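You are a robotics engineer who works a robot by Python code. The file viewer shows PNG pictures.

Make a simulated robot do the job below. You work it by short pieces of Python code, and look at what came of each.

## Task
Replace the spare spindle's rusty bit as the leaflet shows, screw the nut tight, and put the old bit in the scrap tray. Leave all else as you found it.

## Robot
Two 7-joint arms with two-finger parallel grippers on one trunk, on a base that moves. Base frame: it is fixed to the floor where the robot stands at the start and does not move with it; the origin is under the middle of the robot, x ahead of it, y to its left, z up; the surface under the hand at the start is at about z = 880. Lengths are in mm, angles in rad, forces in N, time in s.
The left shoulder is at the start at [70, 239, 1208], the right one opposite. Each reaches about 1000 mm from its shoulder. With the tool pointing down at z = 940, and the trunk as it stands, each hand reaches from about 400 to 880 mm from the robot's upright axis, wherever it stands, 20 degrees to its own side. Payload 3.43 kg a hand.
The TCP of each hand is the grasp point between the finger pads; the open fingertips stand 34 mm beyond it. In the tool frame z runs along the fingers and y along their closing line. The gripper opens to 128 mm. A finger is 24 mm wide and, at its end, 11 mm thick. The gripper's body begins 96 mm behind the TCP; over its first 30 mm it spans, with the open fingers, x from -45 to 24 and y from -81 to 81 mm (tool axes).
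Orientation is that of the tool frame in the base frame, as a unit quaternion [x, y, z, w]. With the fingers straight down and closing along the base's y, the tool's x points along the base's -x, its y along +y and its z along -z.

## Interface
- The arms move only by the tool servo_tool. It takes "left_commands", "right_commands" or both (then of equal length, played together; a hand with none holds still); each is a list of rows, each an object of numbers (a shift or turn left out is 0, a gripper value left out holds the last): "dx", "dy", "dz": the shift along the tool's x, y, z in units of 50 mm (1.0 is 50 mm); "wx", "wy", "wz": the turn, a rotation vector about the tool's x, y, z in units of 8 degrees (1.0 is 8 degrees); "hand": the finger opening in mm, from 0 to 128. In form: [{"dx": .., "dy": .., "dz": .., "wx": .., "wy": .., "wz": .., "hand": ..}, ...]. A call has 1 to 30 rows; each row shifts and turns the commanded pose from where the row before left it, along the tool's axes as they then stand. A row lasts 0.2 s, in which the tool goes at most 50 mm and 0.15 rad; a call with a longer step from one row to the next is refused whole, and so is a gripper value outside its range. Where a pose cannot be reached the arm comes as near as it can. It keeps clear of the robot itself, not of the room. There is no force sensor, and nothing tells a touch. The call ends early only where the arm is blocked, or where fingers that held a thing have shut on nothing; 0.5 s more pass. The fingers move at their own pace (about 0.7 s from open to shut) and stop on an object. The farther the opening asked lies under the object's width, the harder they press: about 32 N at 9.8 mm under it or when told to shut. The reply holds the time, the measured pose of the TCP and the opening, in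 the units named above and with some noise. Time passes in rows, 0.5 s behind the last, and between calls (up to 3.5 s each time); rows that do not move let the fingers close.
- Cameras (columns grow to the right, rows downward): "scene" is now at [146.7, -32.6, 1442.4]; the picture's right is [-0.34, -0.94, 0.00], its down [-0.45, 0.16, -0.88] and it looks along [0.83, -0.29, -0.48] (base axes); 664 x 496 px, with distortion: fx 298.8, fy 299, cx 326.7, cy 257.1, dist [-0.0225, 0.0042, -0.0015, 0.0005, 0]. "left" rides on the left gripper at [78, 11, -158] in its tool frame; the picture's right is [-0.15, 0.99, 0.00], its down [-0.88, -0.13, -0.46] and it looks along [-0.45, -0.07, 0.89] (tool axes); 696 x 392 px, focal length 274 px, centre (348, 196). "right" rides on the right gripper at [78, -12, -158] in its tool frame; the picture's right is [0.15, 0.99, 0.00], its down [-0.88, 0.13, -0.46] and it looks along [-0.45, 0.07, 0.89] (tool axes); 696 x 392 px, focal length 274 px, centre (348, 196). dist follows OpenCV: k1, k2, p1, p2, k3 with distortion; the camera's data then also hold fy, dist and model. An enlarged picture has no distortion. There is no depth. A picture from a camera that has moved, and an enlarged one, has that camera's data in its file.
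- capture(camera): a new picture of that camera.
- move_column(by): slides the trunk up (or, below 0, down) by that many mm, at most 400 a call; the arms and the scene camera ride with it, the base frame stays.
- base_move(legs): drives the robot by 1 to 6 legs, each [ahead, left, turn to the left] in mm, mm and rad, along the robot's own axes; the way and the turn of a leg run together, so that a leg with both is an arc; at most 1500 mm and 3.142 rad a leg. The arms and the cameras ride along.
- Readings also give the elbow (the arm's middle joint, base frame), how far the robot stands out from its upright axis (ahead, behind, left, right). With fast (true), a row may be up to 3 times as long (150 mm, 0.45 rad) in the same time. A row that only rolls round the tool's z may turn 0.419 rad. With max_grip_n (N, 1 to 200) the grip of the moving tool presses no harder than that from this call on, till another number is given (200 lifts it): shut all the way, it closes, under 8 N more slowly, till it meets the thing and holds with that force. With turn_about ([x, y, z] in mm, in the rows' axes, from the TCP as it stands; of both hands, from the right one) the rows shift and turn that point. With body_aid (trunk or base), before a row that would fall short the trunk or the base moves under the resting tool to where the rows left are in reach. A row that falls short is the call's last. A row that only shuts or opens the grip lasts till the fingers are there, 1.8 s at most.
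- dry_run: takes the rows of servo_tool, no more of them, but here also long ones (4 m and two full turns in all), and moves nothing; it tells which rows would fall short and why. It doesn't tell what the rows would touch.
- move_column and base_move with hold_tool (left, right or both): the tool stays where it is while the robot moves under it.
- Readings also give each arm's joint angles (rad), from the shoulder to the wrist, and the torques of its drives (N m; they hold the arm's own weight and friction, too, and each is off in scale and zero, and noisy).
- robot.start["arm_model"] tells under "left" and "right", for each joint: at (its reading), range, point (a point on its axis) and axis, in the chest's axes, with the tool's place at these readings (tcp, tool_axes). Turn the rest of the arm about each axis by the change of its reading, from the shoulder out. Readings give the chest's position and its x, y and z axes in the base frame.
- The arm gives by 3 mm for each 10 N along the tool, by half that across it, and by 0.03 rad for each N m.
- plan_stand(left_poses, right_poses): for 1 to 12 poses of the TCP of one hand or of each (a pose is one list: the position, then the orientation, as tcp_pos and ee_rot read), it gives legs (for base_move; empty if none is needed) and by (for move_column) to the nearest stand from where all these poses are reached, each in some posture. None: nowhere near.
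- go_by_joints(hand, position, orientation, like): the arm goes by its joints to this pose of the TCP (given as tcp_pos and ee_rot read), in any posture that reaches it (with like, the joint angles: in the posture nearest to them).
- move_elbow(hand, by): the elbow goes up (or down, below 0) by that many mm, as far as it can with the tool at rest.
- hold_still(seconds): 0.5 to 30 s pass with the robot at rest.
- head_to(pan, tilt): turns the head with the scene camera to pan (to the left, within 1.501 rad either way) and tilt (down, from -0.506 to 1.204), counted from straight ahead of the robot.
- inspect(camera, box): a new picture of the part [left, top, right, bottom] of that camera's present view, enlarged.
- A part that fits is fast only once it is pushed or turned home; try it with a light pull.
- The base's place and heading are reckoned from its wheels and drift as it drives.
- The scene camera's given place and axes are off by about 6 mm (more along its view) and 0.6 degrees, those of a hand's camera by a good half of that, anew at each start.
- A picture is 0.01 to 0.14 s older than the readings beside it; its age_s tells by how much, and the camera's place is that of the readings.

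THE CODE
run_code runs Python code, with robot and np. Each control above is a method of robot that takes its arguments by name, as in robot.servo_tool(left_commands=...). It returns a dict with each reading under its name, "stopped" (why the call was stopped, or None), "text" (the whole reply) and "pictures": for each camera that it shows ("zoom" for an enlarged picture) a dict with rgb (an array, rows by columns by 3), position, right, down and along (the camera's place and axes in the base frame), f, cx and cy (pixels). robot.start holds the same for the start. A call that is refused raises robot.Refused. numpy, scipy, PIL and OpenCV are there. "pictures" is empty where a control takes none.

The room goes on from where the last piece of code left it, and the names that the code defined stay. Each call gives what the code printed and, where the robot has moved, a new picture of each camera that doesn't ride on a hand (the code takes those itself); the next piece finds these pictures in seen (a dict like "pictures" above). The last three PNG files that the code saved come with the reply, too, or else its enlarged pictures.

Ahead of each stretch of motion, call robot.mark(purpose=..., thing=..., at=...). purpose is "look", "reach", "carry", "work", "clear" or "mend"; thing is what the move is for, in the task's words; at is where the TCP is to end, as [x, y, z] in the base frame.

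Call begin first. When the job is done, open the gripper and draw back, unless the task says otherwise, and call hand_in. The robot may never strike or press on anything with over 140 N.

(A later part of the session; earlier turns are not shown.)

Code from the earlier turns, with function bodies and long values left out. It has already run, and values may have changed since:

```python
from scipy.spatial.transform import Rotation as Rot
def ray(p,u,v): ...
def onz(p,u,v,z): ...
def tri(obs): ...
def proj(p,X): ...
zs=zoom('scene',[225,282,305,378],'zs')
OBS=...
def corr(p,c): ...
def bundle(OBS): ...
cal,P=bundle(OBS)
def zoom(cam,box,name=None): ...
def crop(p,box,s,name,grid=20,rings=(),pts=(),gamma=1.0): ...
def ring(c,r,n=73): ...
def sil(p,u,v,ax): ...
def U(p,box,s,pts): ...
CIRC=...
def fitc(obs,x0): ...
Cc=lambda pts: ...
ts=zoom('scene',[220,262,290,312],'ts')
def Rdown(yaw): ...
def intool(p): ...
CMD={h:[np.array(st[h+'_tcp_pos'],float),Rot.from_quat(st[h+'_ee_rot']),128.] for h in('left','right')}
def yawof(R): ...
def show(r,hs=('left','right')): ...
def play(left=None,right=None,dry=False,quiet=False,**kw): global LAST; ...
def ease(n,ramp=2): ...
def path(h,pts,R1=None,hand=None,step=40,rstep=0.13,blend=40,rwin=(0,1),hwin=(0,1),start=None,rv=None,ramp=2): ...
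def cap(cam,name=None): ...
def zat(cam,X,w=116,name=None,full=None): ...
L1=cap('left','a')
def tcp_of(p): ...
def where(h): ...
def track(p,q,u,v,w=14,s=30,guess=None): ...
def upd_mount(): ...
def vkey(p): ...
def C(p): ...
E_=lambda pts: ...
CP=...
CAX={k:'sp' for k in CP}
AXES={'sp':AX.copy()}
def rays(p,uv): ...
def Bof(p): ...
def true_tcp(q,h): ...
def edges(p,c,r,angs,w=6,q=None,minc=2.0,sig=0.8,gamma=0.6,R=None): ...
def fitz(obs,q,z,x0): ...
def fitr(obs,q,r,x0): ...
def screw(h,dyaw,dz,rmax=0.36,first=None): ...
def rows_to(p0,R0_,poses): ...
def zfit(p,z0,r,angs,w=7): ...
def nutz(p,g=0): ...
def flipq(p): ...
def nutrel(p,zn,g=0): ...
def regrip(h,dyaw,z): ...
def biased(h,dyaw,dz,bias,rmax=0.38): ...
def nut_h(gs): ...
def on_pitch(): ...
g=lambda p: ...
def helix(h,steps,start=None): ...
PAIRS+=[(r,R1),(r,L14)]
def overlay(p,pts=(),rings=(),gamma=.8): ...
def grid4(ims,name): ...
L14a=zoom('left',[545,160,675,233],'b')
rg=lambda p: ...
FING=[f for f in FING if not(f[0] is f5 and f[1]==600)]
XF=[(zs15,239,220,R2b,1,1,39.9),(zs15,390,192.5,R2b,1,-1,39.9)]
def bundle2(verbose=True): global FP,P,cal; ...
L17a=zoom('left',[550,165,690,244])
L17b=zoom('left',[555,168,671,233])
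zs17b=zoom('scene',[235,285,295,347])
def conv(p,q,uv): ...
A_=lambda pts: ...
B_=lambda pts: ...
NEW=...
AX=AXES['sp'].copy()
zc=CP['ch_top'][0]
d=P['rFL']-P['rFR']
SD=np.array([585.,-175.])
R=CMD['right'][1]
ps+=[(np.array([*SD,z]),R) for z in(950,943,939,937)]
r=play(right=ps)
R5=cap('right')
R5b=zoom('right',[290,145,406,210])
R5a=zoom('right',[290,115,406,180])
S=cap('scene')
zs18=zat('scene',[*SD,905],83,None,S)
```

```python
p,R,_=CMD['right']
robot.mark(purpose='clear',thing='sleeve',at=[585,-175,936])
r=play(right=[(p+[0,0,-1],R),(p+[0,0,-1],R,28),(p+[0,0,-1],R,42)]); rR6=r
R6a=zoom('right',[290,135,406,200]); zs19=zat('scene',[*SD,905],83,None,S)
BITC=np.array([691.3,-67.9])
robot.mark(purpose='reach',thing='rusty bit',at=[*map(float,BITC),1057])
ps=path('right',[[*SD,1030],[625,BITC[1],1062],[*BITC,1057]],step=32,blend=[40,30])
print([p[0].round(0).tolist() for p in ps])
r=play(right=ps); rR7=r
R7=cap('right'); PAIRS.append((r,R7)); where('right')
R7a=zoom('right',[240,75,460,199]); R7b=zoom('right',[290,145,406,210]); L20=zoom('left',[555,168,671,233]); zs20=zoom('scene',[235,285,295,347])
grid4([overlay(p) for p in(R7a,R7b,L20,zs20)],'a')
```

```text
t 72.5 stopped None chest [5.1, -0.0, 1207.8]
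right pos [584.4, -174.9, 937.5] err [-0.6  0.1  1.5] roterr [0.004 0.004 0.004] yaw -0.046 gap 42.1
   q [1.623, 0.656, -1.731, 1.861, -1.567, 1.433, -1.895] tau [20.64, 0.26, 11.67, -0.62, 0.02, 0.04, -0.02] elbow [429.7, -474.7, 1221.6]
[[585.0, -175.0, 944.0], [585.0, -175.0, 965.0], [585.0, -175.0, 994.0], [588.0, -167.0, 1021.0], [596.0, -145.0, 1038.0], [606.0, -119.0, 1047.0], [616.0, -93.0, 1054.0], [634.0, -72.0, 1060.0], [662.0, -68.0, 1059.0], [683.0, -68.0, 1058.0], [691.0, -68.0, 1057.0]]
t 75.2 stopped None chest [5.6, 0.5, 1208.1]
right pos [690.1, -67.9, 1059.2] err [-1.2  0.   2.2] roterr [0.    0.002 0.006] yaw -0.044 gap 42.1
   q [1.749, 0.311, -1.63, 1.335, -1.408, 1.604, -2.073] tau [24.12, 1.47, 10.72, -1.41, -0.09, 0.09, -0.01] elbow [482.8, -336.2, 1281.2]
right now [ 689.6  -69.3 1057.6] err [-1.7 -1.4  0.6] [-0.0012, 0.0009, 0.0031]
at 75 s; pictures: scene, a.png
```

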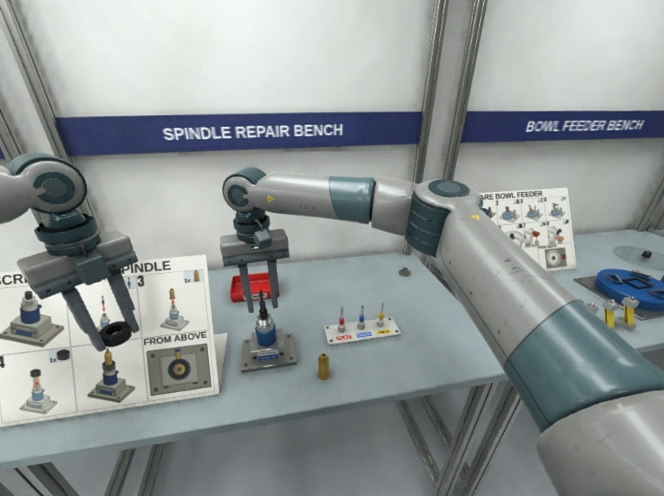

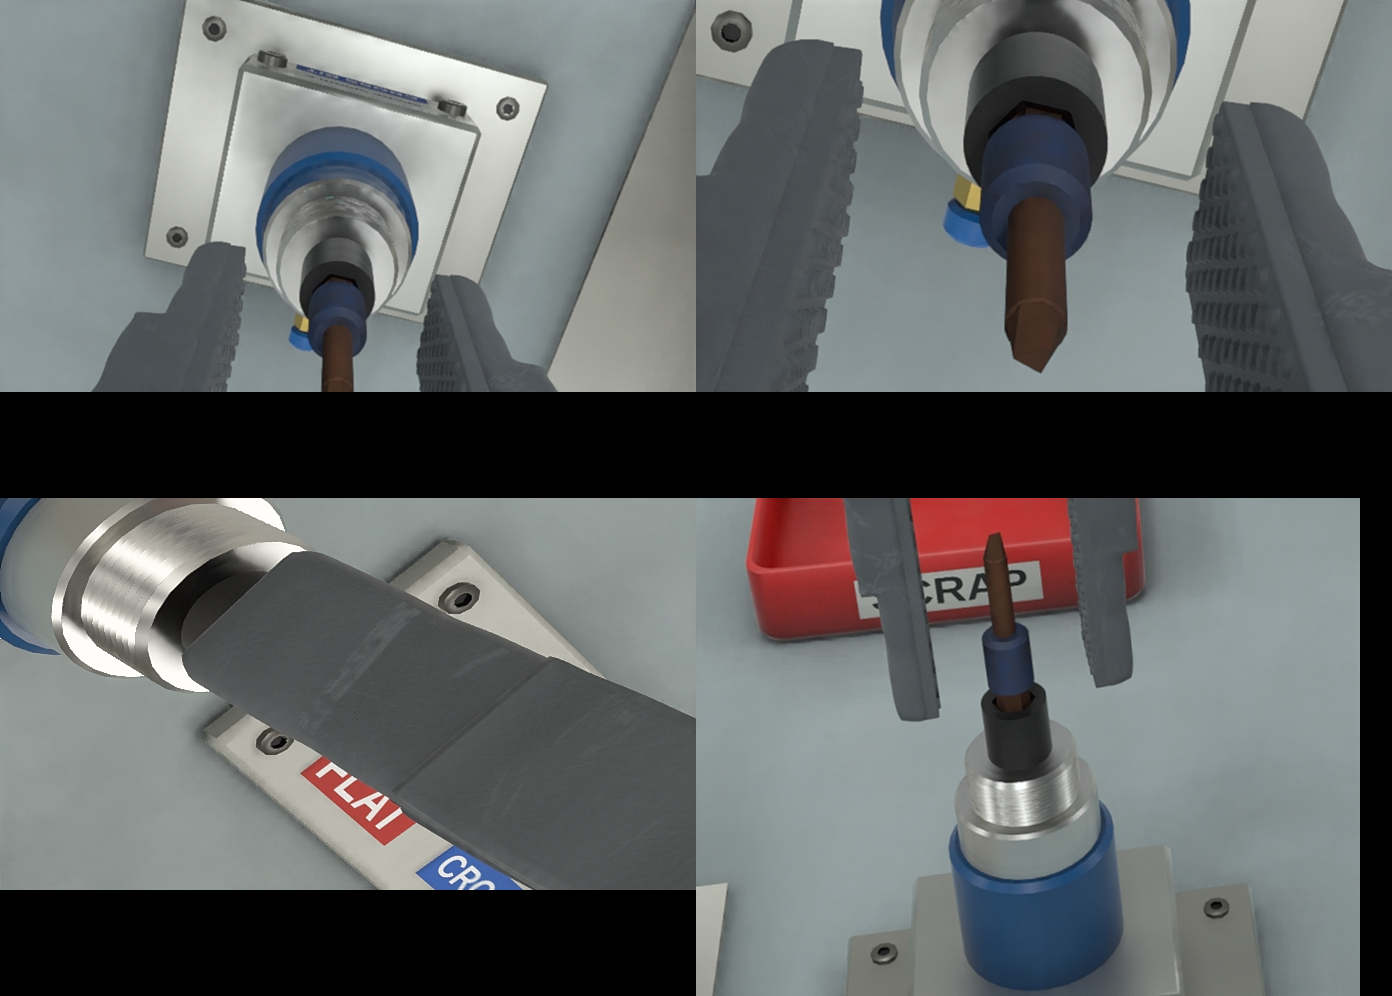

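```python
OBS['sFR']+=[(R7a,214,28.5)];OBS['sFL']+=[(R7a,507.5,108.3)];OBS['sBR']+=[(R7b,35,32)];OBS['tip']+=[(R7b,345,373)]
FING+=[(R7b,165,50,1,-1,42.1),(R7b,528,102,1,1,42.1)]
XF+=[(zs20,243,218.5,R7b,1,1,42.1),(zs20,401,189.5,R7b,1,-1,42.1)]
upd_mount(); bundle2(False); AX=AXES['sp'].copy()
t,R=true_tcp(C(R7b),'right'); print('true',t,(R*CMD['right'][1].inv()).as_rotvec(),'cmd',CMD['right'][0],'pads',t+R.apply([0,0,25]))
print('tray',[onz(C(ts),*uv,880).round(0) for uv in[(112,394),(560,346)]],[onz(C(ts),*uv,912).round(0) for uv in [(92,316),(556,266),(543,100),(117,143)]])
print(tri([(C(ts),98,312),(C(L1),487,191)]),tri([(C(ts),123,146),(C(L1),522,243)]))
def Rlean(head,lean,roll=0): return Rot.from_euler('z',head)*Rot.from_euler('y',-lean)*Rdown(roll)
for head,lean in((0,0.6),(0,0.8),(0,1.0),(0.3,0.8),(0.3,1.0),(0.6,1.0)):
    Rt=Rlean(head,lean); foot=np.array([1005,-75,888]); T=foot-Rt.apply([0,0,58])
    print(head,lean,T.round(0),end=' ')
    play(right=[([*BITC,1110],CMD['right'][1]),([860,-100,1060],Rlean(head*.7,lean*.7)),(T+[0,0,50],Rt),(T,Rt)],dry=True)
```

```text
mount [  77.505   11.622 -157.726] [0.478 0.946 0.609] [0.0012, 0.0014, 0.0011]
rms 0.69 worst [(('nut_top', 'left'), 4.2), (('nut_top', 'left'), 4.1), (('thr_top', 'scene'), 3.0), (('tip', 'left'), -3.0), (('thr_top', 'scene'), 2.9), (('tip', 'left'), 2.9)]
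fing [ 0.812 32.965 11.682] [0.127 0.954 0.093]
axis sp [690.496 -68.296] [0.431 0.41 ]
scene [ -2.099   2.599 -13.865] [ 0.081 -0.063  0.19 ]
left [ 0.463 -0.379  6.782] [ 0.092 -0.131 -0.078]
right [0.413 0.255 4.274] [ 0.058  0.432 -0.022]
{'nut_top': [1010.3, 22.0], 'nut_in': [1010.3, 12.7], 'nut_bot': [992.2, 22.2], 'sl_sh': [1049.5, 12.2], 'sl_top': [1061.5, 6.8], 'sl_hole': [1061.5, 4.3], 'silver': [983.4, 20.1], 'blue': [966.6, 23.9], 'thr_top': [999.3, 14.8], 'ch_base': [999.0, 9.2], 'ch_top': [1017.2, 9.1], 'col_bot': [1023.7, 6.5], 'col_top': [1039.6, 6.4]}
true [ 689.945  -69.333 1058.248] [0.    0.001 0.003] cmd [ 691.3  -67.9 1057. ] pads [ 689.919  -69.324 1033.248]
tray [array([938.,   3., 880.]), array([ 914., -141.,  880.])] [array([937.,   5., 912.]), array([ 914., -142.,  912.]), array([1021., -159.,  912.]), array([1043.,  -11.,  912.])]
(array([892.565,  -0.177, 942.734]), array([1.185, 1.185])) (array([1042.064,  -12.31 ,  911.018]), array([0.189, 0.189]))
0 0.6 [972. -75. 936.] dry 4 right hand would fall short: row 3, 4 (row 3: the arm is stretched; short by 25.0 mm and 0.035 rad; no clear posture reaches the last pose from here; it does with the base 100.0 mm ahead and 0.0 to the left; with body_aid the robot looks for a place from which the rows are in reach)
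0 0.8 [963. -75. 928.] dry 4 every row is in reach
0 1.0 [956. -75. 919.] dry 4 every row is in reach
0.3 0.8 [965. -87. 928.] dry 4 every row is in reach
0.3 1.0 [958. -89. 919.] dry 4 every row is in reach
0.6 1.0 [ 965. -103.  919.] dry 4 right hand would fall short: row 3, 4 (row 3: joint 7 at its end (1 is at the shoulder); short by 41.0 mm and 0.105 rad; another posture of the arm reaches the last pose; with body_aid the robot looks for a place from which the rows are in reach)
at 75 s; pictures: scene
```

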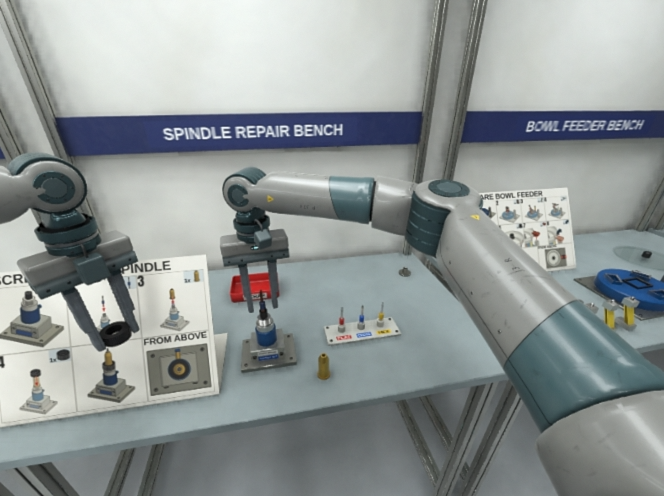

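```python
p,R,_=CMD['right']; p=p+[0.4,0.8,-0.5]
r=play(right=[(p,R,24),(p,R,0)]); BITCMD=[p.copy(),R]; rR8=r
R8b=zoom('right',[290,145,406,210]); zs21=zoom('scene',[235,285,295,347]); PAIRS.append((r,R8b))
assert 10<r['right_finger_gap']<14
robot.mark(purpose='work',thing='rusty bit',at=[*map(float,p[:2]),1090])
r=play(right=helix('right',[(0,d) for d in(1.5,2.5,3,3,3,2)])); rR9=r
R9b=zoom('right',[290,145,406,210]); L22=zoom('left',[555,168,671,233]); zs22=zoom('scene',[235,285,295,347]); PAIRS.append((r,R9b))
grid4([overlay(p) for p in(R8b,R9b,L22,zs22)],'a')
```

```text
t 75.9 stopped None chest [5.4, 0.2, 1208.1]
right pos [691.1, -67.2, 1058.3] err [-0.6 -0.1  1.8] roterr [-0.002  0.002  0.004] yaw -0.046 gap 11.3
   q [1.749, 0.305, -1.63, 1.328, -1.408, 1.606, -2.075] tau [24.7, 0.11, 11.63, -2.17, -0.06, -0.23, -0.1] elbow [480.3, -336.4, 1278.2]
t 77.5 stopped None chest [6.4, 0.2, 1206.7]
right pos [690.5, -67.1, 1073.1] err [-1.2  0.   1.6] roterr [-0.002  0.     0.004] yaw -0.046 gap 11.2
   q [1.782, 0.304, -1.644, 1.326, -1.381, 1.609, -2.077] tau [25.07, 0.21, 11.83, -0.79, 0.46, 0.02, 0.03] elbow [479.1, -337.3, 1292.8]
at 78 s; pictures: scene, a.png
```

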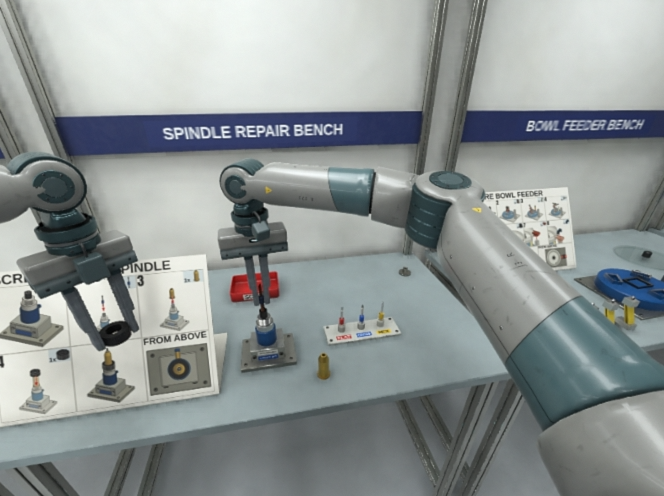

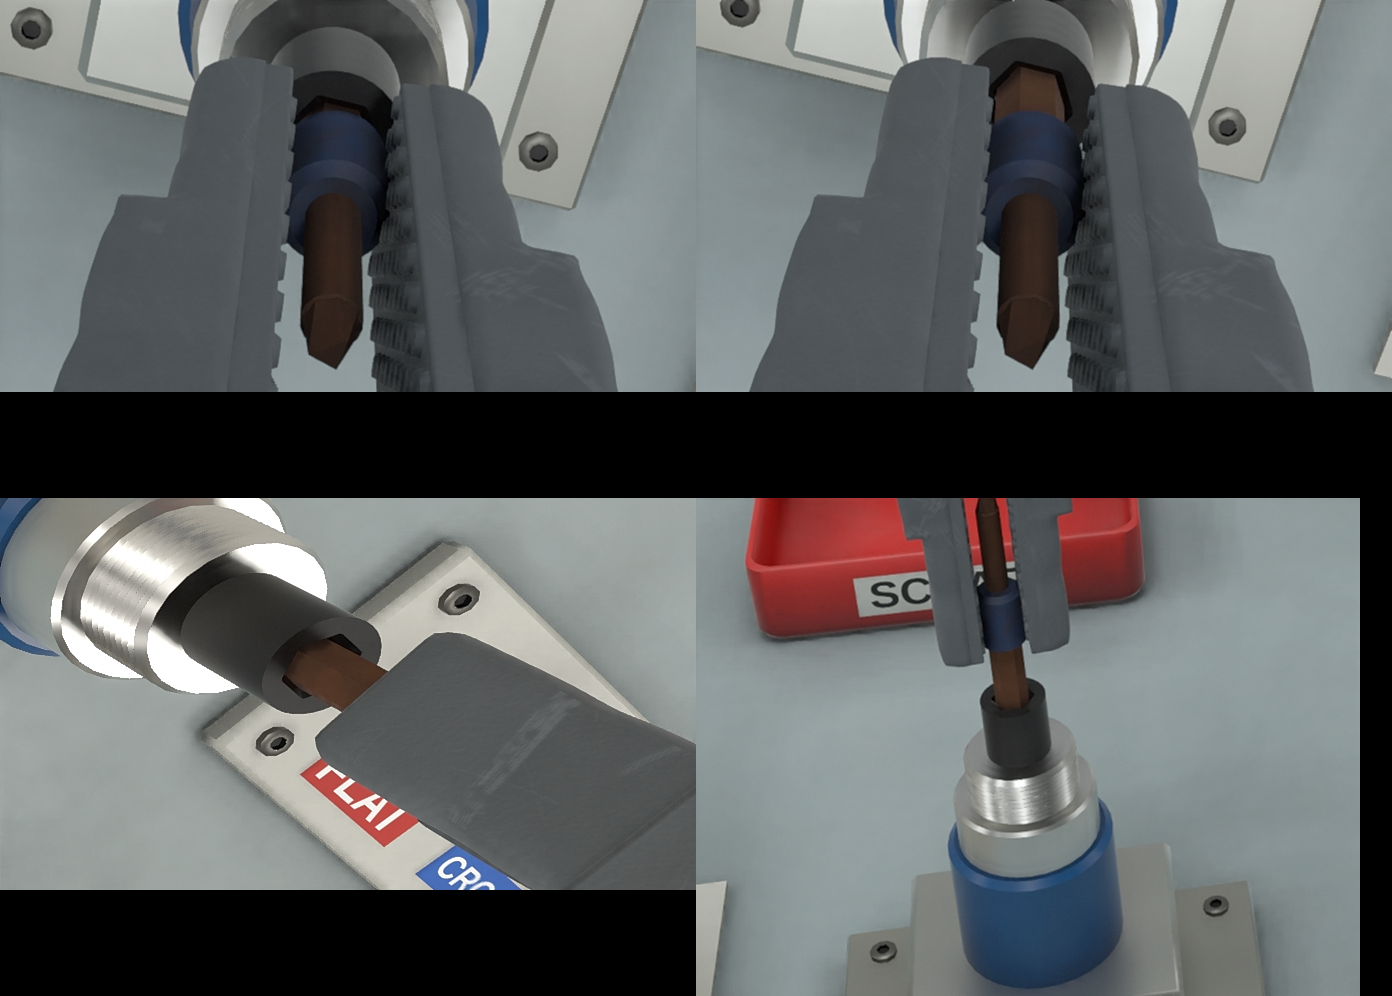

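```python
Rt=Rlean(0.15,0.92); foot=np.array([1009,-92,890.]); T=foot-Rt.apply([0,0,59]); print(T)
p=CMD['right'][0]
ps=path('right',[[p[0],p[1],1122],[885,-105,1060],T+[-8,0,35],T],Rt,step=34,blend=[22,70,15],rwin=(0.12,0.85),ramp=2.6)
def dsp(X): return np.hypot(max(np.linalg.norm(X[:2]-AX)-20,0),max(X[2]-1017.5,0))
for q in ps: print(q[0].round(0),'foot',round(dsp(q[0]+q[1].apply([0,0,59]))),'cam',round(dsp(q[0]+q[1].apply([82,-12,-168]))),'wrist',round(dsp(q[0]+q[1].apply([0,0,-236]))))
r=play(right=ps,dry=True); assert 'short' not in r['text']
assert min(dsp(q[0]+q[1].apply([82,-12,-168])) for q in ps)>65
robot.mark(purpose='carry',thing='old bit',at=[*map(float,T)])
r=play(right=ps); rR10=r
R10=cap('right'); PAIRS.append((r,R10))
R10b=zoom('right',[240,115,460,239]); L23=zoom('left',[555,168,671,233]); zs23=zoom('scene',[215,255,315,330])
grid4([overlay(p) for p in(R10,R10b,L23,zs23)],'a')
```

```text
[962.587 -99.015 925.743]
[ 692.  -67. 1079.] foot 2 cam 238 wrist 297
[ 692.  -67. 1097.] foot 21 cam 255 wrist 316
[ 706.  -70. 1117.] foot 40 cam 270 wrist 335
[ 736.  -76. 1108.] foot 46 cam 250 wrist 324
[ 766.  -82. 1098.] foot 73 cam 228 wrist 311
[ 796.  -88. 1089.] foot 107 cam 205 wrist 295
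[ 826.  -93. 1079.] foot 142 cam 182 wrist 278
[ 855.  -98. 1066.] foot 176 cam 156 wrist 256
[ 882. -101. 1049.] foot 208 cam 128 wrist 228
[ 906. -103. 1028.] foot 236 cam 100 wrist 195
[ 925. -102. 1002.] foot 259 cam 80 wrist 157
[ 944. -100.  976.] foot 281 cam 82 wrist 124
[957. -99. 951.] foot 294 cam 91 wrist 110
[961. -99. 933.] foot 298 cam 95 wrist 102
[963. -99. 926.] foot 299 cam 96 wrist 99
dry 15 every row is in reach
t 81.0 stopped None chest [6.5, 0.2, 1206.7]
right pos [963.2, -98.7, 926.6] err [0.6 0.3 0.9] roterr [-0.    -0.001 -0.   ] yaw 0.15 gap 11.2
   q [1.452, 0.218, -1.758, 0.867, -2.271, 0.609, -2.171] tau [26.82, 0.75, 8.99, -1.24, -0.51, -0.38, -0.05] elbow [489.6, -302.9, 1151.9]
at 81 s; pictures: scene, a.png
```

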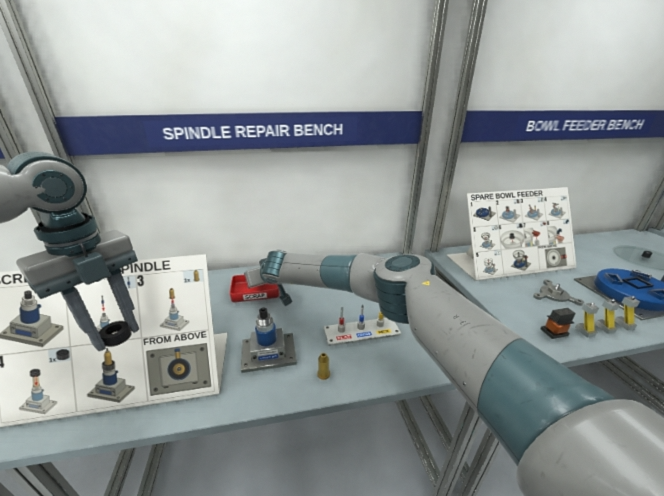

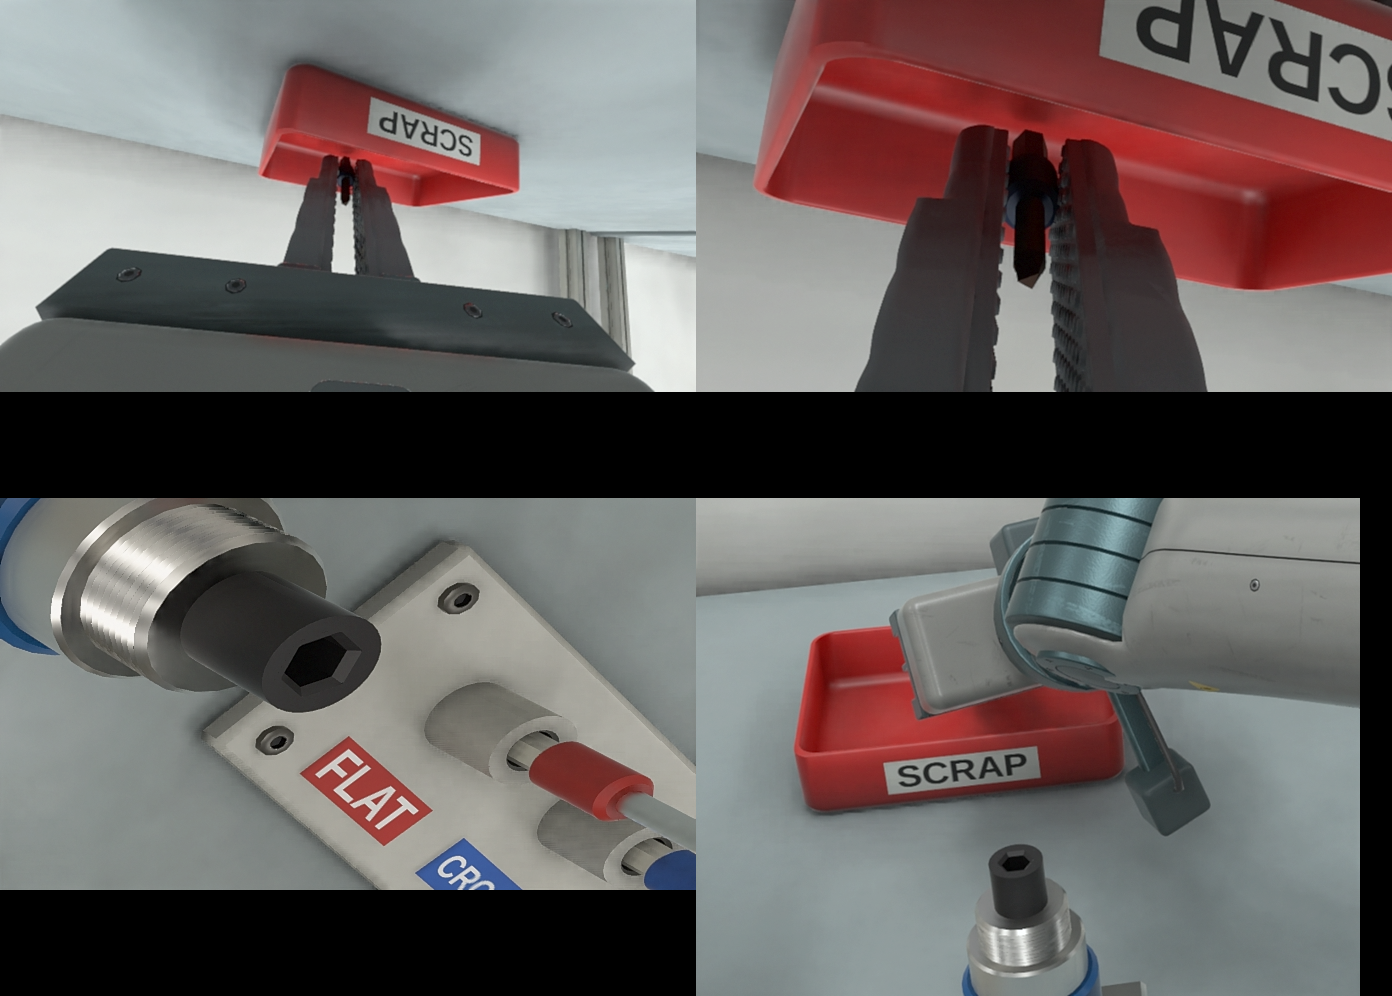

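```python
print([proj(C(R10),[x,y,912]).round(0) for x,y in((937,5),(914,-142),(1021,-159),(1043,-11))])
L23b=zoom('left',[580,190,696,255]); S=cap('scene'); ks2=zat('scene',[690,-320,925],83,None,S)
u,v=proj(C(ks2),[690,-320,925]).astype(int); print(u,v)
crop(ks2,(u-45,v-110,u+45,v+90),6,'a',gamma=.8,grid=10)
u2,v2=proj(C(L23b),[690,-320,912]).astype(int); print(u2,v2)
crop(L23b,(u2-70,v2-50,u2+190,v2+110),5,'b',gamma=.6,grid=10)
crop(L23,(250,105,395,225),7,'c',gamma=.5,grid=10)
```

```text
[array([519., 190.]), array([282., 127.]), array([259., 175.]), array([416., 205.])]
331 250
513 235
at 81 s; pictures: a.png, b.png, c.png
```

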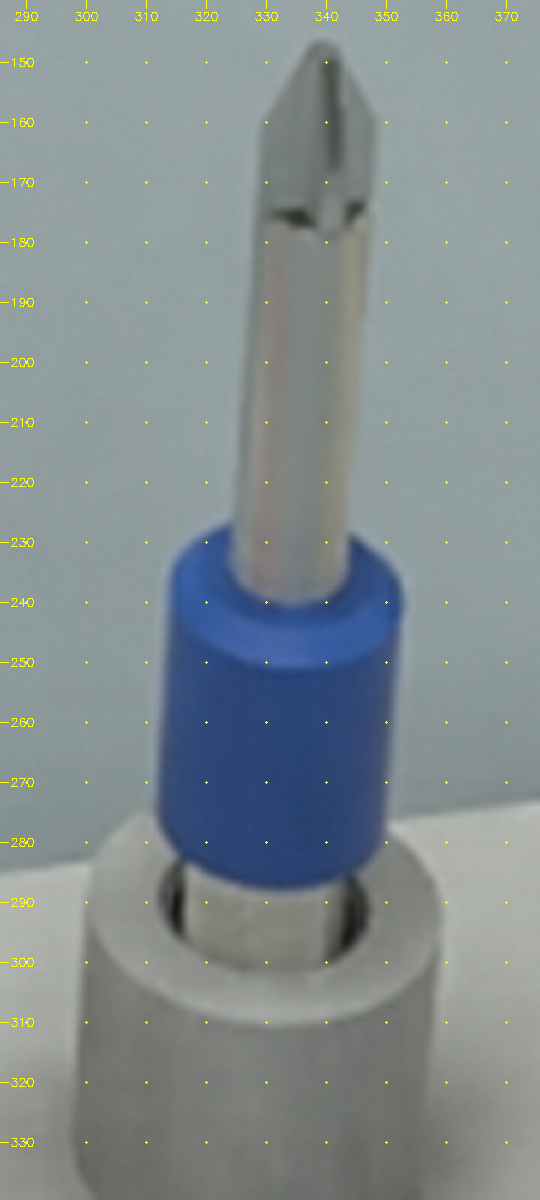

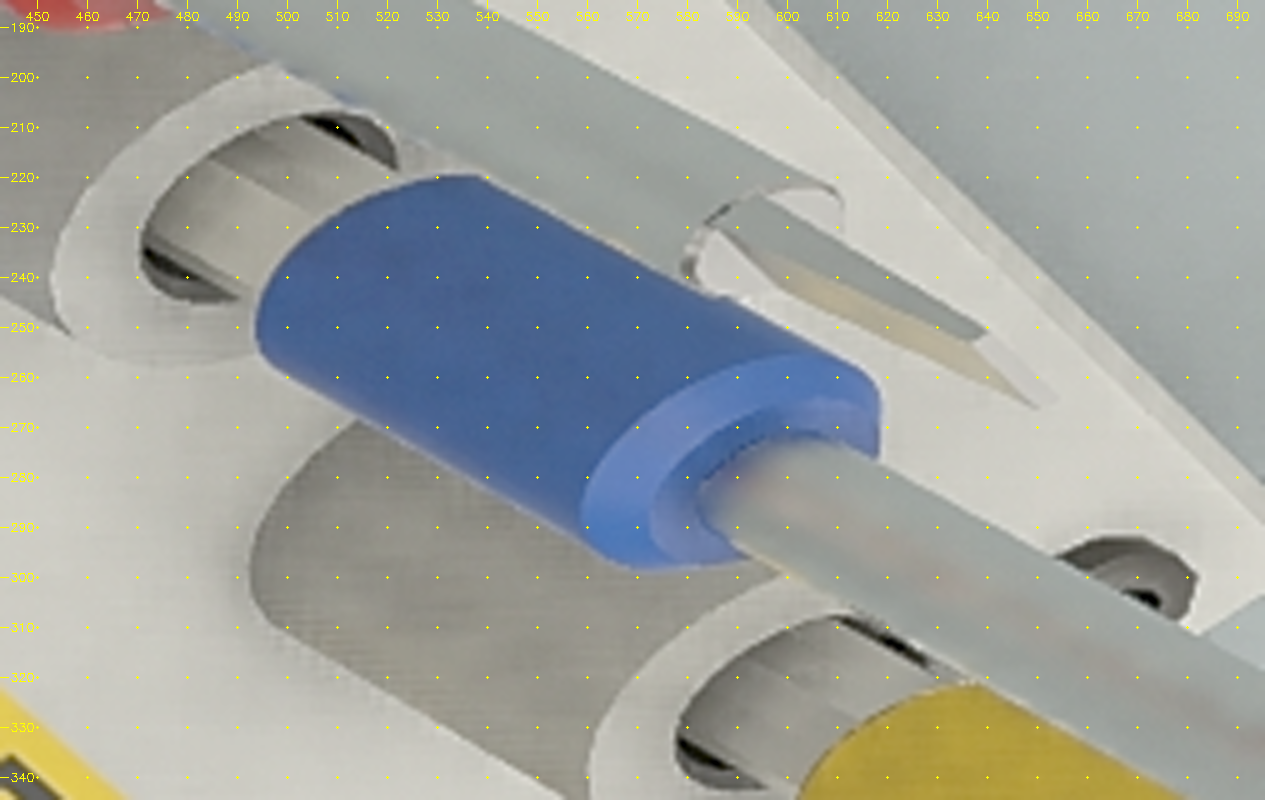

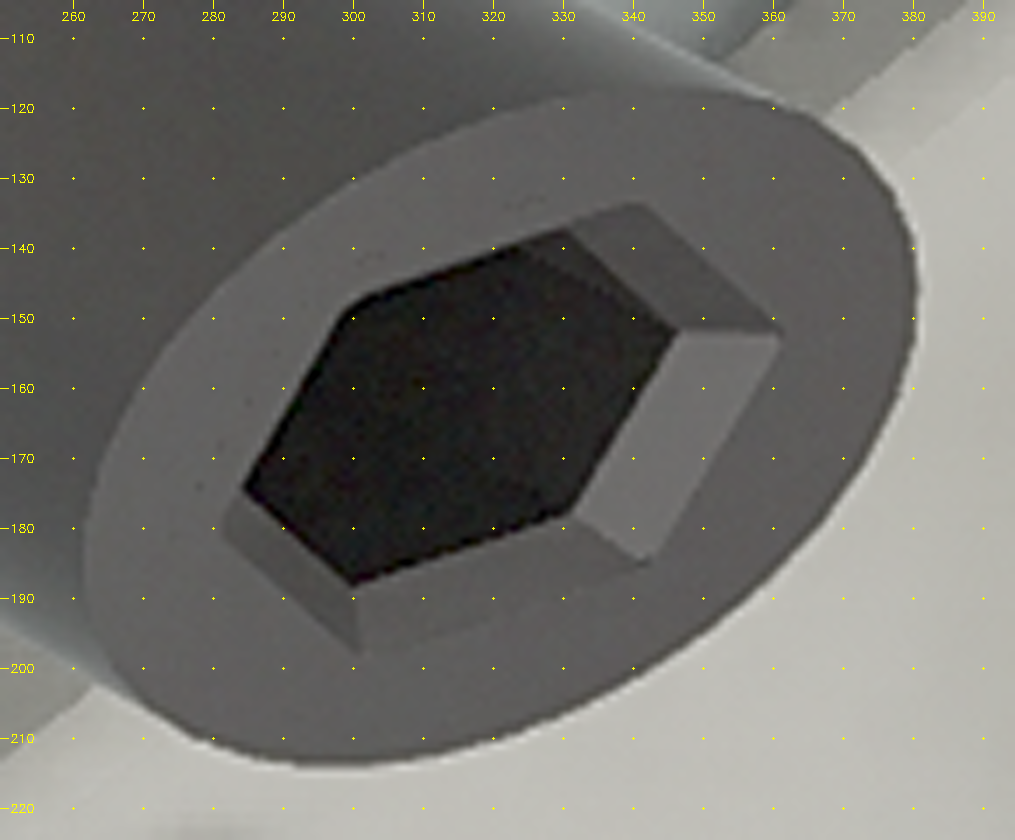

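```python
A_=lambda pts:U(ks2,(u-45,v-110),6,pts); B_=lambda pts:U(L23b,(u2-70,v2-50),5,pts)
NEW={'xc_top':(A_([(170,590),(200,640),(290,668),(370,648),(404,600)])+B_([(581,510),(630,430),(720,372),(800,354),(620,566)]),[930,6.5]),
'xc_bot':(A_([(158,815),(195,868),(275,888),(350,868),(385,825)])+B_([(256,325),(300,245),(390,188),(460,175)]),[914,6.5]),
'cup_top':(A_([(87,905),(140,990),(270,1025),(390,990),(442,915)])+B_([(50,280),(100,180),(200,98),(75,335)]),[907,10])}
AXES['x']=np.array([690.2,-320.4])
for k,(o,x) in NEW.items(): CIRC[k]=o;CP[k]=x;CAX[k]='x'
C_=lambda pts:U(L23,(250,105),7,pts)
CIRC['ch_top']+=C_([(83,550),(200,735),(340,768),(560,720),(780,560),(900,380),(916,270),(830,125),(650,88),(350,178),(150,365)])
for k,uv in(('rBL',(463,102)),('rFL',(278,244.5))):
    o=[o for o in OBS[k] if o[0] is L17b][0]; OBS[k].append((L23,*track(L17b,L23,o[1],o[2])[:2]))
bundle2(False); AX=AXES['sp'].copy()
XB=AXES['x']+(BITCMD[0][:2]-AX); zg=BITCMD[0][2]+CP['xc_top'][0]-CP['col_top'][0]; print(XB,zg)
robot.mark(purpose='clear',thing='old bit',at=[*map(float,T)])
r=play(right=[(T,Rt,34)])
R11=cap('right'); R11b=zoom('right',[240,115,460,239])
ps=path('right',[T+[-20,-5,75],[790,-270,1045],[*XB,1025],[*XB,zg]],BITCMD[1],step=36,blend=[40,70,35],rwin=(0.1,0.75),ramp=2.6)
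for q in ps: print(q[0].round(0),'tip',(q[0]+q[1].apply([0,0,34])).round(0),'cam',(q[0]+q[1].apply([82,-12,-168])).round(0),round(dsp(q[0]+q[1].apply([82,-12,-168]))))
r=play(right=ps,dry=True)
grid4([overlay(p) for p in(R11,R11b)],'a')
```

```text
rms 0.68 worst [(('nut_top', 'left'), 4.2), (('nut_top', 'left'), 4.1), (('tip', 'left'), 3.0), (('thr_top', 'scene'), 3.0), (('tip', 'left'), -2.8), (('thr_top', 'scene'), 2.8)]
fing [ 0.806 32.932 11.683] [0.125 0.959 0.093]
axis sp [690.359 -68.341] [0.41  0.403]
axis x [ 690.726 -320.674] [0.705 0.84 ]
scene [ -2.309   2.861 -13.413] [ 0.097 -0.047  0.213]
left [ 0.385 -0.472  6.752] [ 0.064 -0.112 -0.09 ]
right [0.388 0.251 4.274] [ 0.055  0.438 -0.02 ]
{'nut_top': [1010.5, 21.9], 'nut_in': [1010.5, 12.6], 'nut_bot': [992.4, 22.2], 'sl_sh': [1049.7, 12.2], 'sl_top': [1061.7, 6.8], 'sl_hole': [1061.6, 4.3], 'silver': [983.6, 20.1], 'blue': [966.9, 23.8], 'thr_top': [999.5, 14.8], 'ch_base': [999.2, 9.2], 'ch_top': [1017.4, 9.2], 'col_bot': [1023.9, 6.5], 'col_top': [1039.8, 6.4], 'xc_top': [929.4, 6.5], 'xc_bot': [913.3, 6.3], 'cup_top': [906.9, 10.0]}
[ 692.067 -319.434] 946.0681851953473
t 81.5 stopped None chest [6.4, 0.3, 1206.7]
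right pos [963.2, -98.3, 926.2] err [0.6 0.7 0.5] roterr [-0.001 -0.001  0.001] yaw 0.153 gap 34.3
   q [1.452, 0.216, -1.758, 0.866, -2.269, 0.609, -2.173] tau [26.96, -0.12, 9.17, -1.62, -0.56, -0.3, -0.09] elbow [494.0, -299.2, 1150.1]
[ 960. -100.  934.] tip [987. -96. 913.] cam [ 781. -139.  970.] 95
[ 955. -101.  953.] tip [982. -97. 933.] cam [ 776. -140.  990.] 92
[ 945. -106.  983.] tip [ 971. -102.  961.] cam [ 767. -143. 1026.] 88
[ 925. -124. 1005.] tip [ 948. -120.  981.] cam [ 751. -157. 1067.] 101
[ 901. -149. 1013.] tip [ 922. -146.  986.] cam [ 735. -179. 1093.] 125
[ 878. -175. 1020.] tip [ 896. -173.  991.] cam [ 720. -200. 1117.] 153
[ 854. -200. 1026.] tip [ 869. -199.  996.] cam [ 707. -222. 1140.] 182
[ 830. -226. 1033.] tip [ 842. -225. 1001.] cam [ 696. -244. 1162.] 213
[ 805. -250. 1038.] tip [ 813. -250. 1005.] cam [ 684. -265. 1180.] 241
[ 777. -273. 1039.] tip [ 782. -272. 1006.] cam [ 672. -284. 1194.] 264
[ 747. -291. 1036.] tip [ 749. -291. 1002.] cam [ 659. -300. 1201.] 282
[ 716. -307. 1029.] tip [ 716. -307.  995.] cam [ 634. -315. 1197.] 294
[ 694. -318. 1006.] tip [ 694. -318.  972.] cam [ 612. -326. 1174.] 295
[ 692. -319.  974.] tip [ 692. -319.  940.] cam [ 610. -327. 1142.] 281
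[ 692. -319.  954.] tip [ 692. -319.  920.] cam [ 610. -327. 1122.] 272
[ 692. -319.  946.] tip [ 692. -319.  912.] cam [ 610. -327. 1114.] 269
dry 16 every row is in reach
at 82 s; pictures: scene, a.png
```

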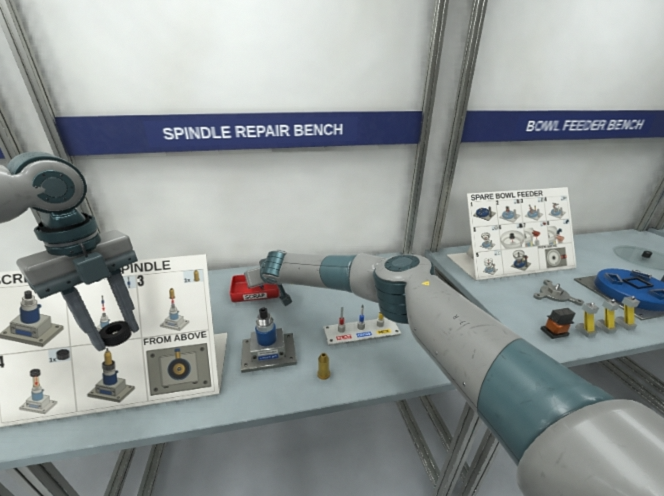

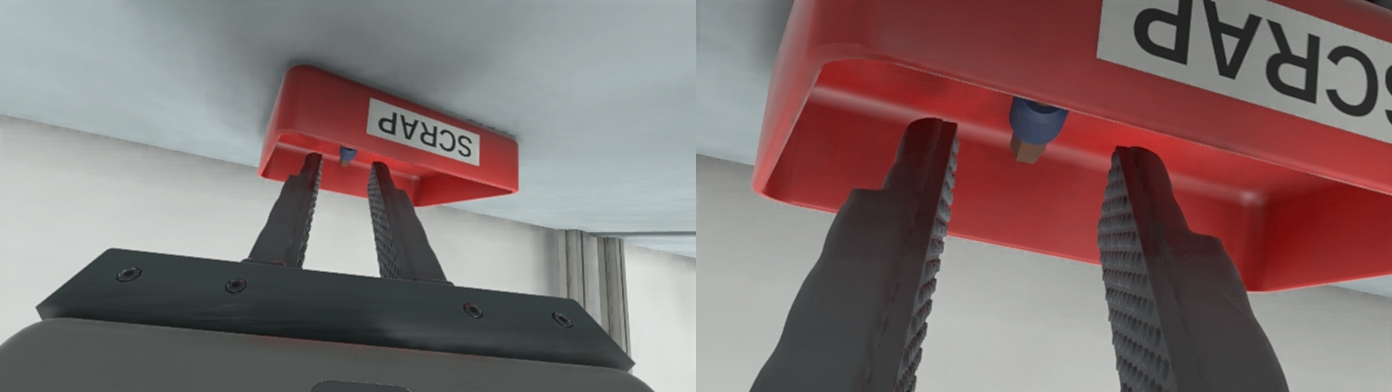

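```python
robot.mark(purpose='reach',thing='new cross bit',at=[*map(float,XB),float(zg)])
r=play(right=ps); rR12=r
R12=cap('right'); PAIRS.append((r,R12)); where('right')
R12a=zoom('right',[220,80,480,226]); R12b=zoom('right',[290,145,406,210]); S=cap('scene'); ks3=zat('scene',[690,-320,925],83,None,S); ts2=zoom('scene',[215,255,298,317])
grid4([overlay(p) for p in(R12a,R12b,ks3,ts2)],'a')
```

```text
t 85.7 stopped None chest [6.1, -0.9, 1207.3]
right pos [690.5, -320.9, 947.7] err [-1.6 -1.5  1.6] roterr [-0.004  0.     0.002] yaw -0.048 gap 34.3
   q [1.641, 0.745, -1.745, 1.445, -1.51, 1.45, -2.403] tau [21.62, 0.98, 11.84, -1.15, -0.05, 0.04, -0.02] elbow [407.0, -507.1, 1222.0]
right now [ 691.8 -320.3  947.9] err [-0.2 -0.9  1.8] [-0.0041, -0.0004, 0.0036]
at 86 s; pictures: scene, a.png
```

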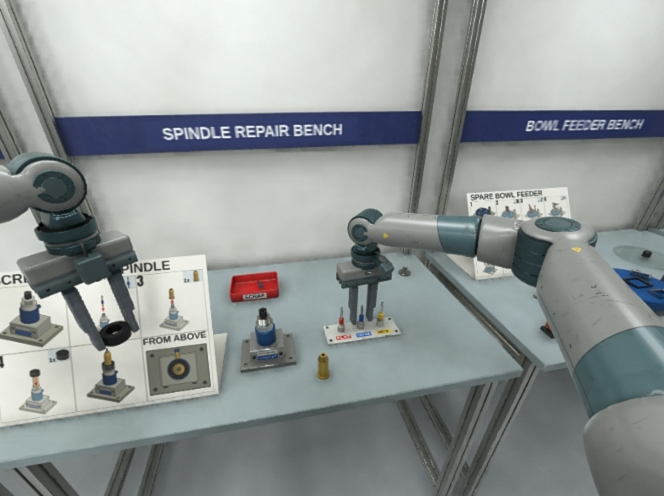

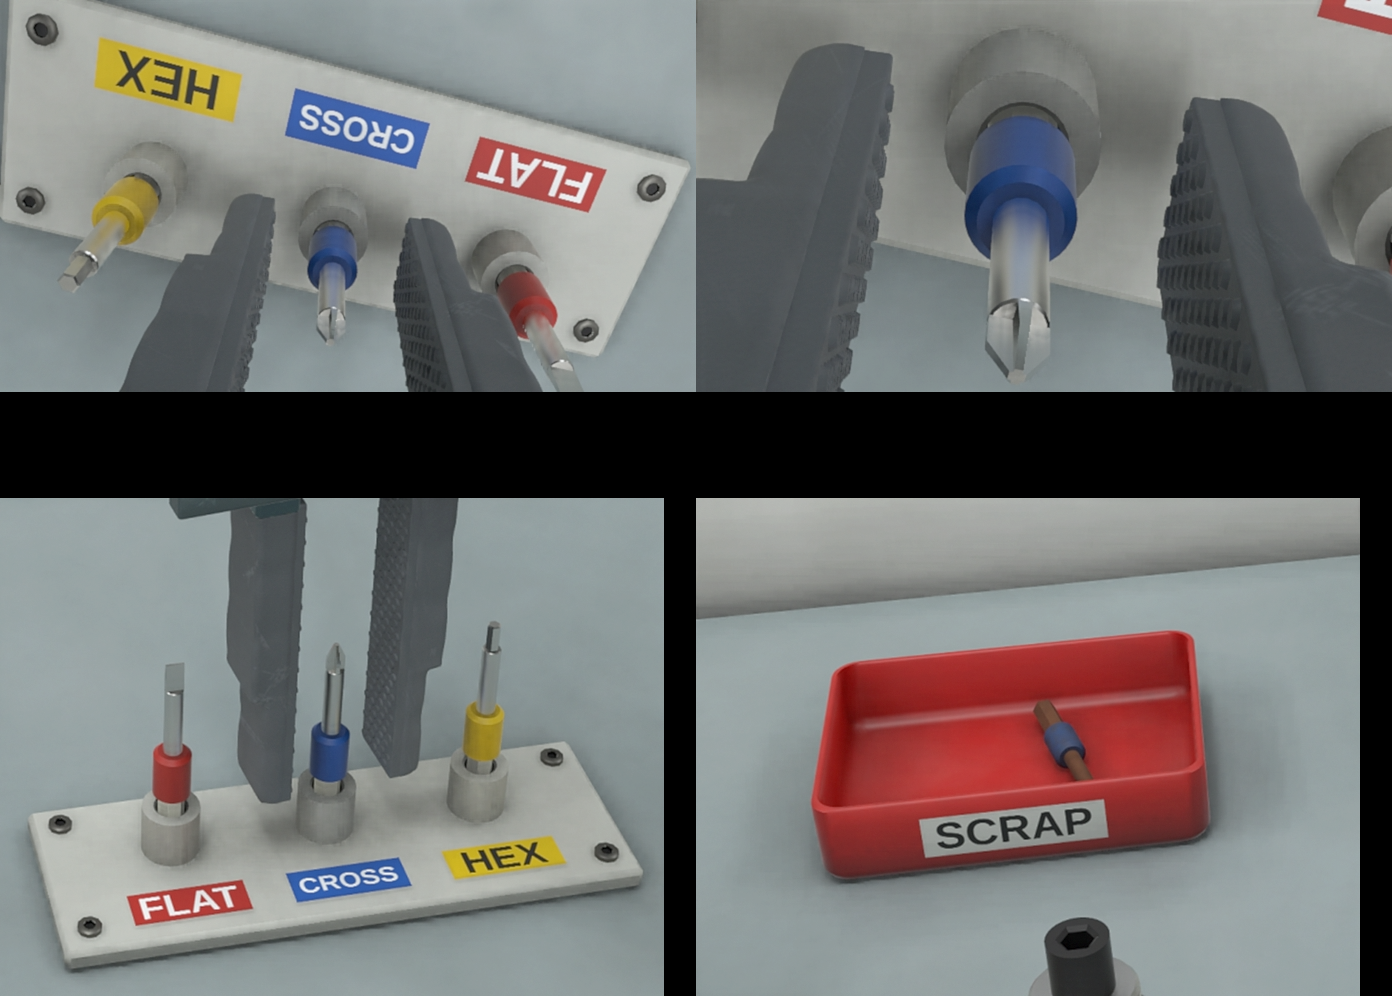

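```python
p,R,_=CMD['right']; p=p+[0.2,-0.8,0]
r=play(right=[(p,R,22),(p,R,0)]); rR13=r
R13b=zoom('right',[290,145,406,210]); PAIRS.append((r,R13b))
assert 10<r['right_finger_gap']<14
B=BITCMD[0]
robot.mark(purpose='carry',thing='new cross bit',at=[*map(float,B)])
up=helix('right',[(0,d) for d in(3,7,12)])
ps=up+path('right',[[p[0],p[1],1112],[B[0],B[1],1112],[B[0],B[1],1086]],step=36,blend=[80,24],start=(*up[-1],0),ramp=1.5)
ps+=[(np.array([B[0],B[1],z]),R) for z in(1083,1081.5)]
print([q[0].round(0).tolist() for q in ps])
r=play(right=ps); rR14=r
R14=cap('right'); PAIRS.append((r,R14)); where('right')
R14b=zoom('right',[290,145,406,210]); R14a=zoom('right',[290,125,406,190]); L24=zoom('left',[555,168,671,233]); zs24=zoom('scene',[235,275,295,337])
grid4([overlay(p) for p in(R13b,R14b,L24,zs24)],'a')
```

```text
t 86.7 stopped None chest [6.1, -0.9, 1207.4]
right pos [691.0, -321.0, 947.3] err [-1.3 -0.8  1.2] roterr [-0.002  0.002  0.004] yaw -0.046 gap 11.0
   q [1.639, 0.745, -1.745, 1.44, -1.506, 1.452, -2.407] tau [21.63, -0.14, 11.73, -1.21, -0.02, 0.07, -0.03] elbow [406.7, -503.6, 1224.4]
[[692.0, -320.0, 949.0], [692.0, -320.0, 956.0], [692.0, -320.0, 968.0], [692.0, -320.0, 980.0], [692.0, -320.0, 1010.0], [692.0, -320.0, 1043.0], [692.0, -312.0, 1075.0], [692.0, -290.0, 1100.0], [692.0, -259.0, 1111.0], [692.0, -225.0, 1112.0], [692.0, -192.0, 1112.0], [692.0, -159.0, 1112.0], [692.0, -126.0, 1112.0], [692.0, -92.0, 1112.0], [692.0, -69.0, 1098.0], [692.0, -67.0, 1086.0], [692.0, -67.0, 1083.0], [692.0, -67.0, 1082.0]]
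t 91.4 stopped None chest [6.6, 0.7, 1206.7]
right pos [690.4, -66.7, 1083.0] err [-1.3  0.4  1.5] roterr [0.002 0.002 0.002] yaw -0.048 gap 11.0
   q [1.819, 0.298, -1.681, 1.314, -1.335, 1.593, -2.087] tau [24.36, 1.63, 11.29, -2.39, -0.08, 0.03, -0.06] elbow [475.9, -330.8, 1307.6]
right now [ 691.   -66.9 1082.8] err [-0.7  0.2  1.3] [0.0012, 0.0004, 0.0023]
at 91 s; pictures: scene, a.png
```

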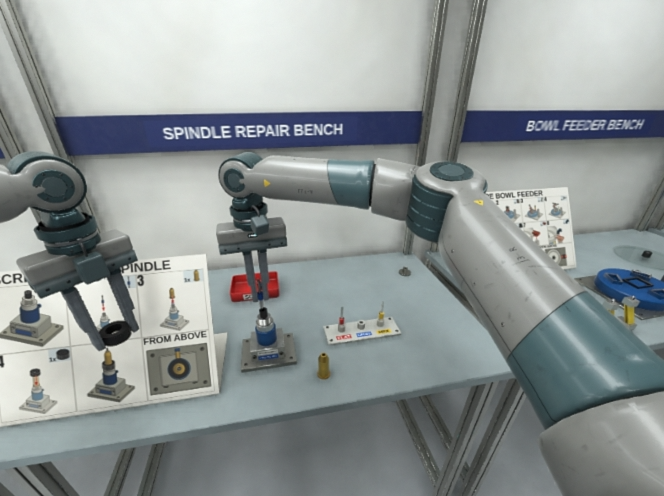

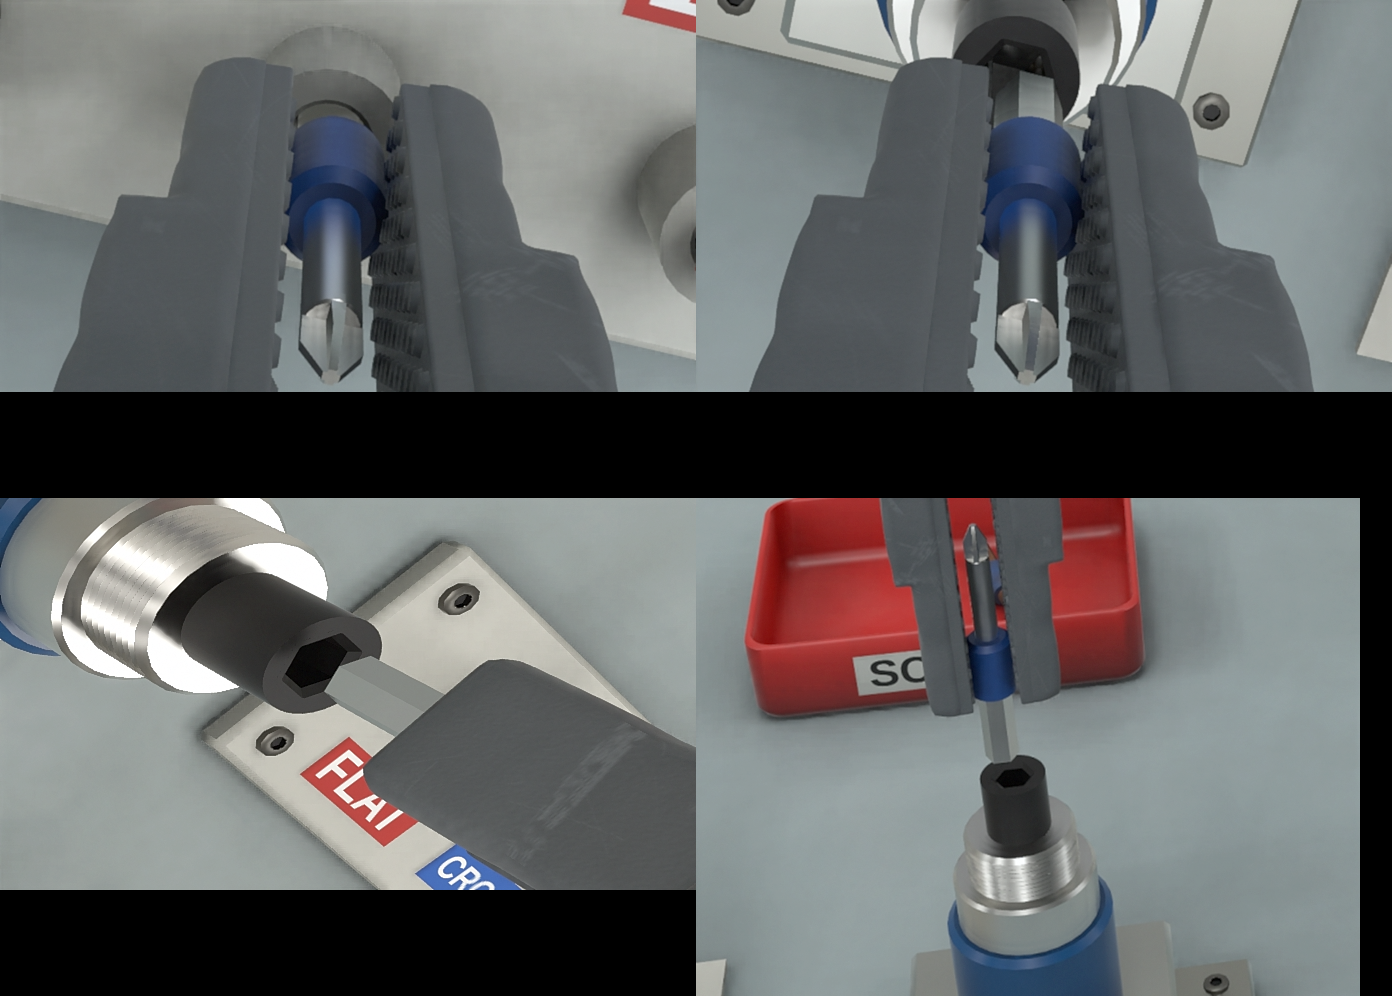

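```python
def hexa(c,r,a0=81.5): 
    a=np.radians(a0+60*np.arange(7)); return np.array(c)+r*np.stack([np.cos(a),np.sin(a),0*a],1)
def rereg(p,ref,pts):
    """pose of a resting camera's picture, from a fitted picture of the same box"""
    d=np.mean([np.array(track(ref,p,u,v)[:2])-[u,v] for u,v in pts],0); q=C(ref); q=dict(q); q['cx']=q['cx']+d[0]; q['cy']=q['cy']+d[1]; q['rgb']=p['rgb']; print('shift',d); return q
qL=rereg(L24,L17b,[(300,45),(75,150)])
zc=CP['ch_top'][0]
crop(L24,(250,105,450,255),6,'a',gamma=.6,grid=10,rings=[proj(qL,hexa([*AX,zc],6.12)),proj(qL,ring([*AX,zc],9.15))])
crop(zs24,(265,180,365,310),8,'b',gamma=.7,grid=10,rings=[proj(C(zs24),hexa([*AX,zc],6.12)),proj(C(zs24),ring([*AX,zc],9.15))])
crop(R14b,(250,0,400,140),6,'c',gamma=.6,grid=10)
```

```text
shift [0.503 0.459]
at 91 s; pictures: a.png, b.png, c.png
```

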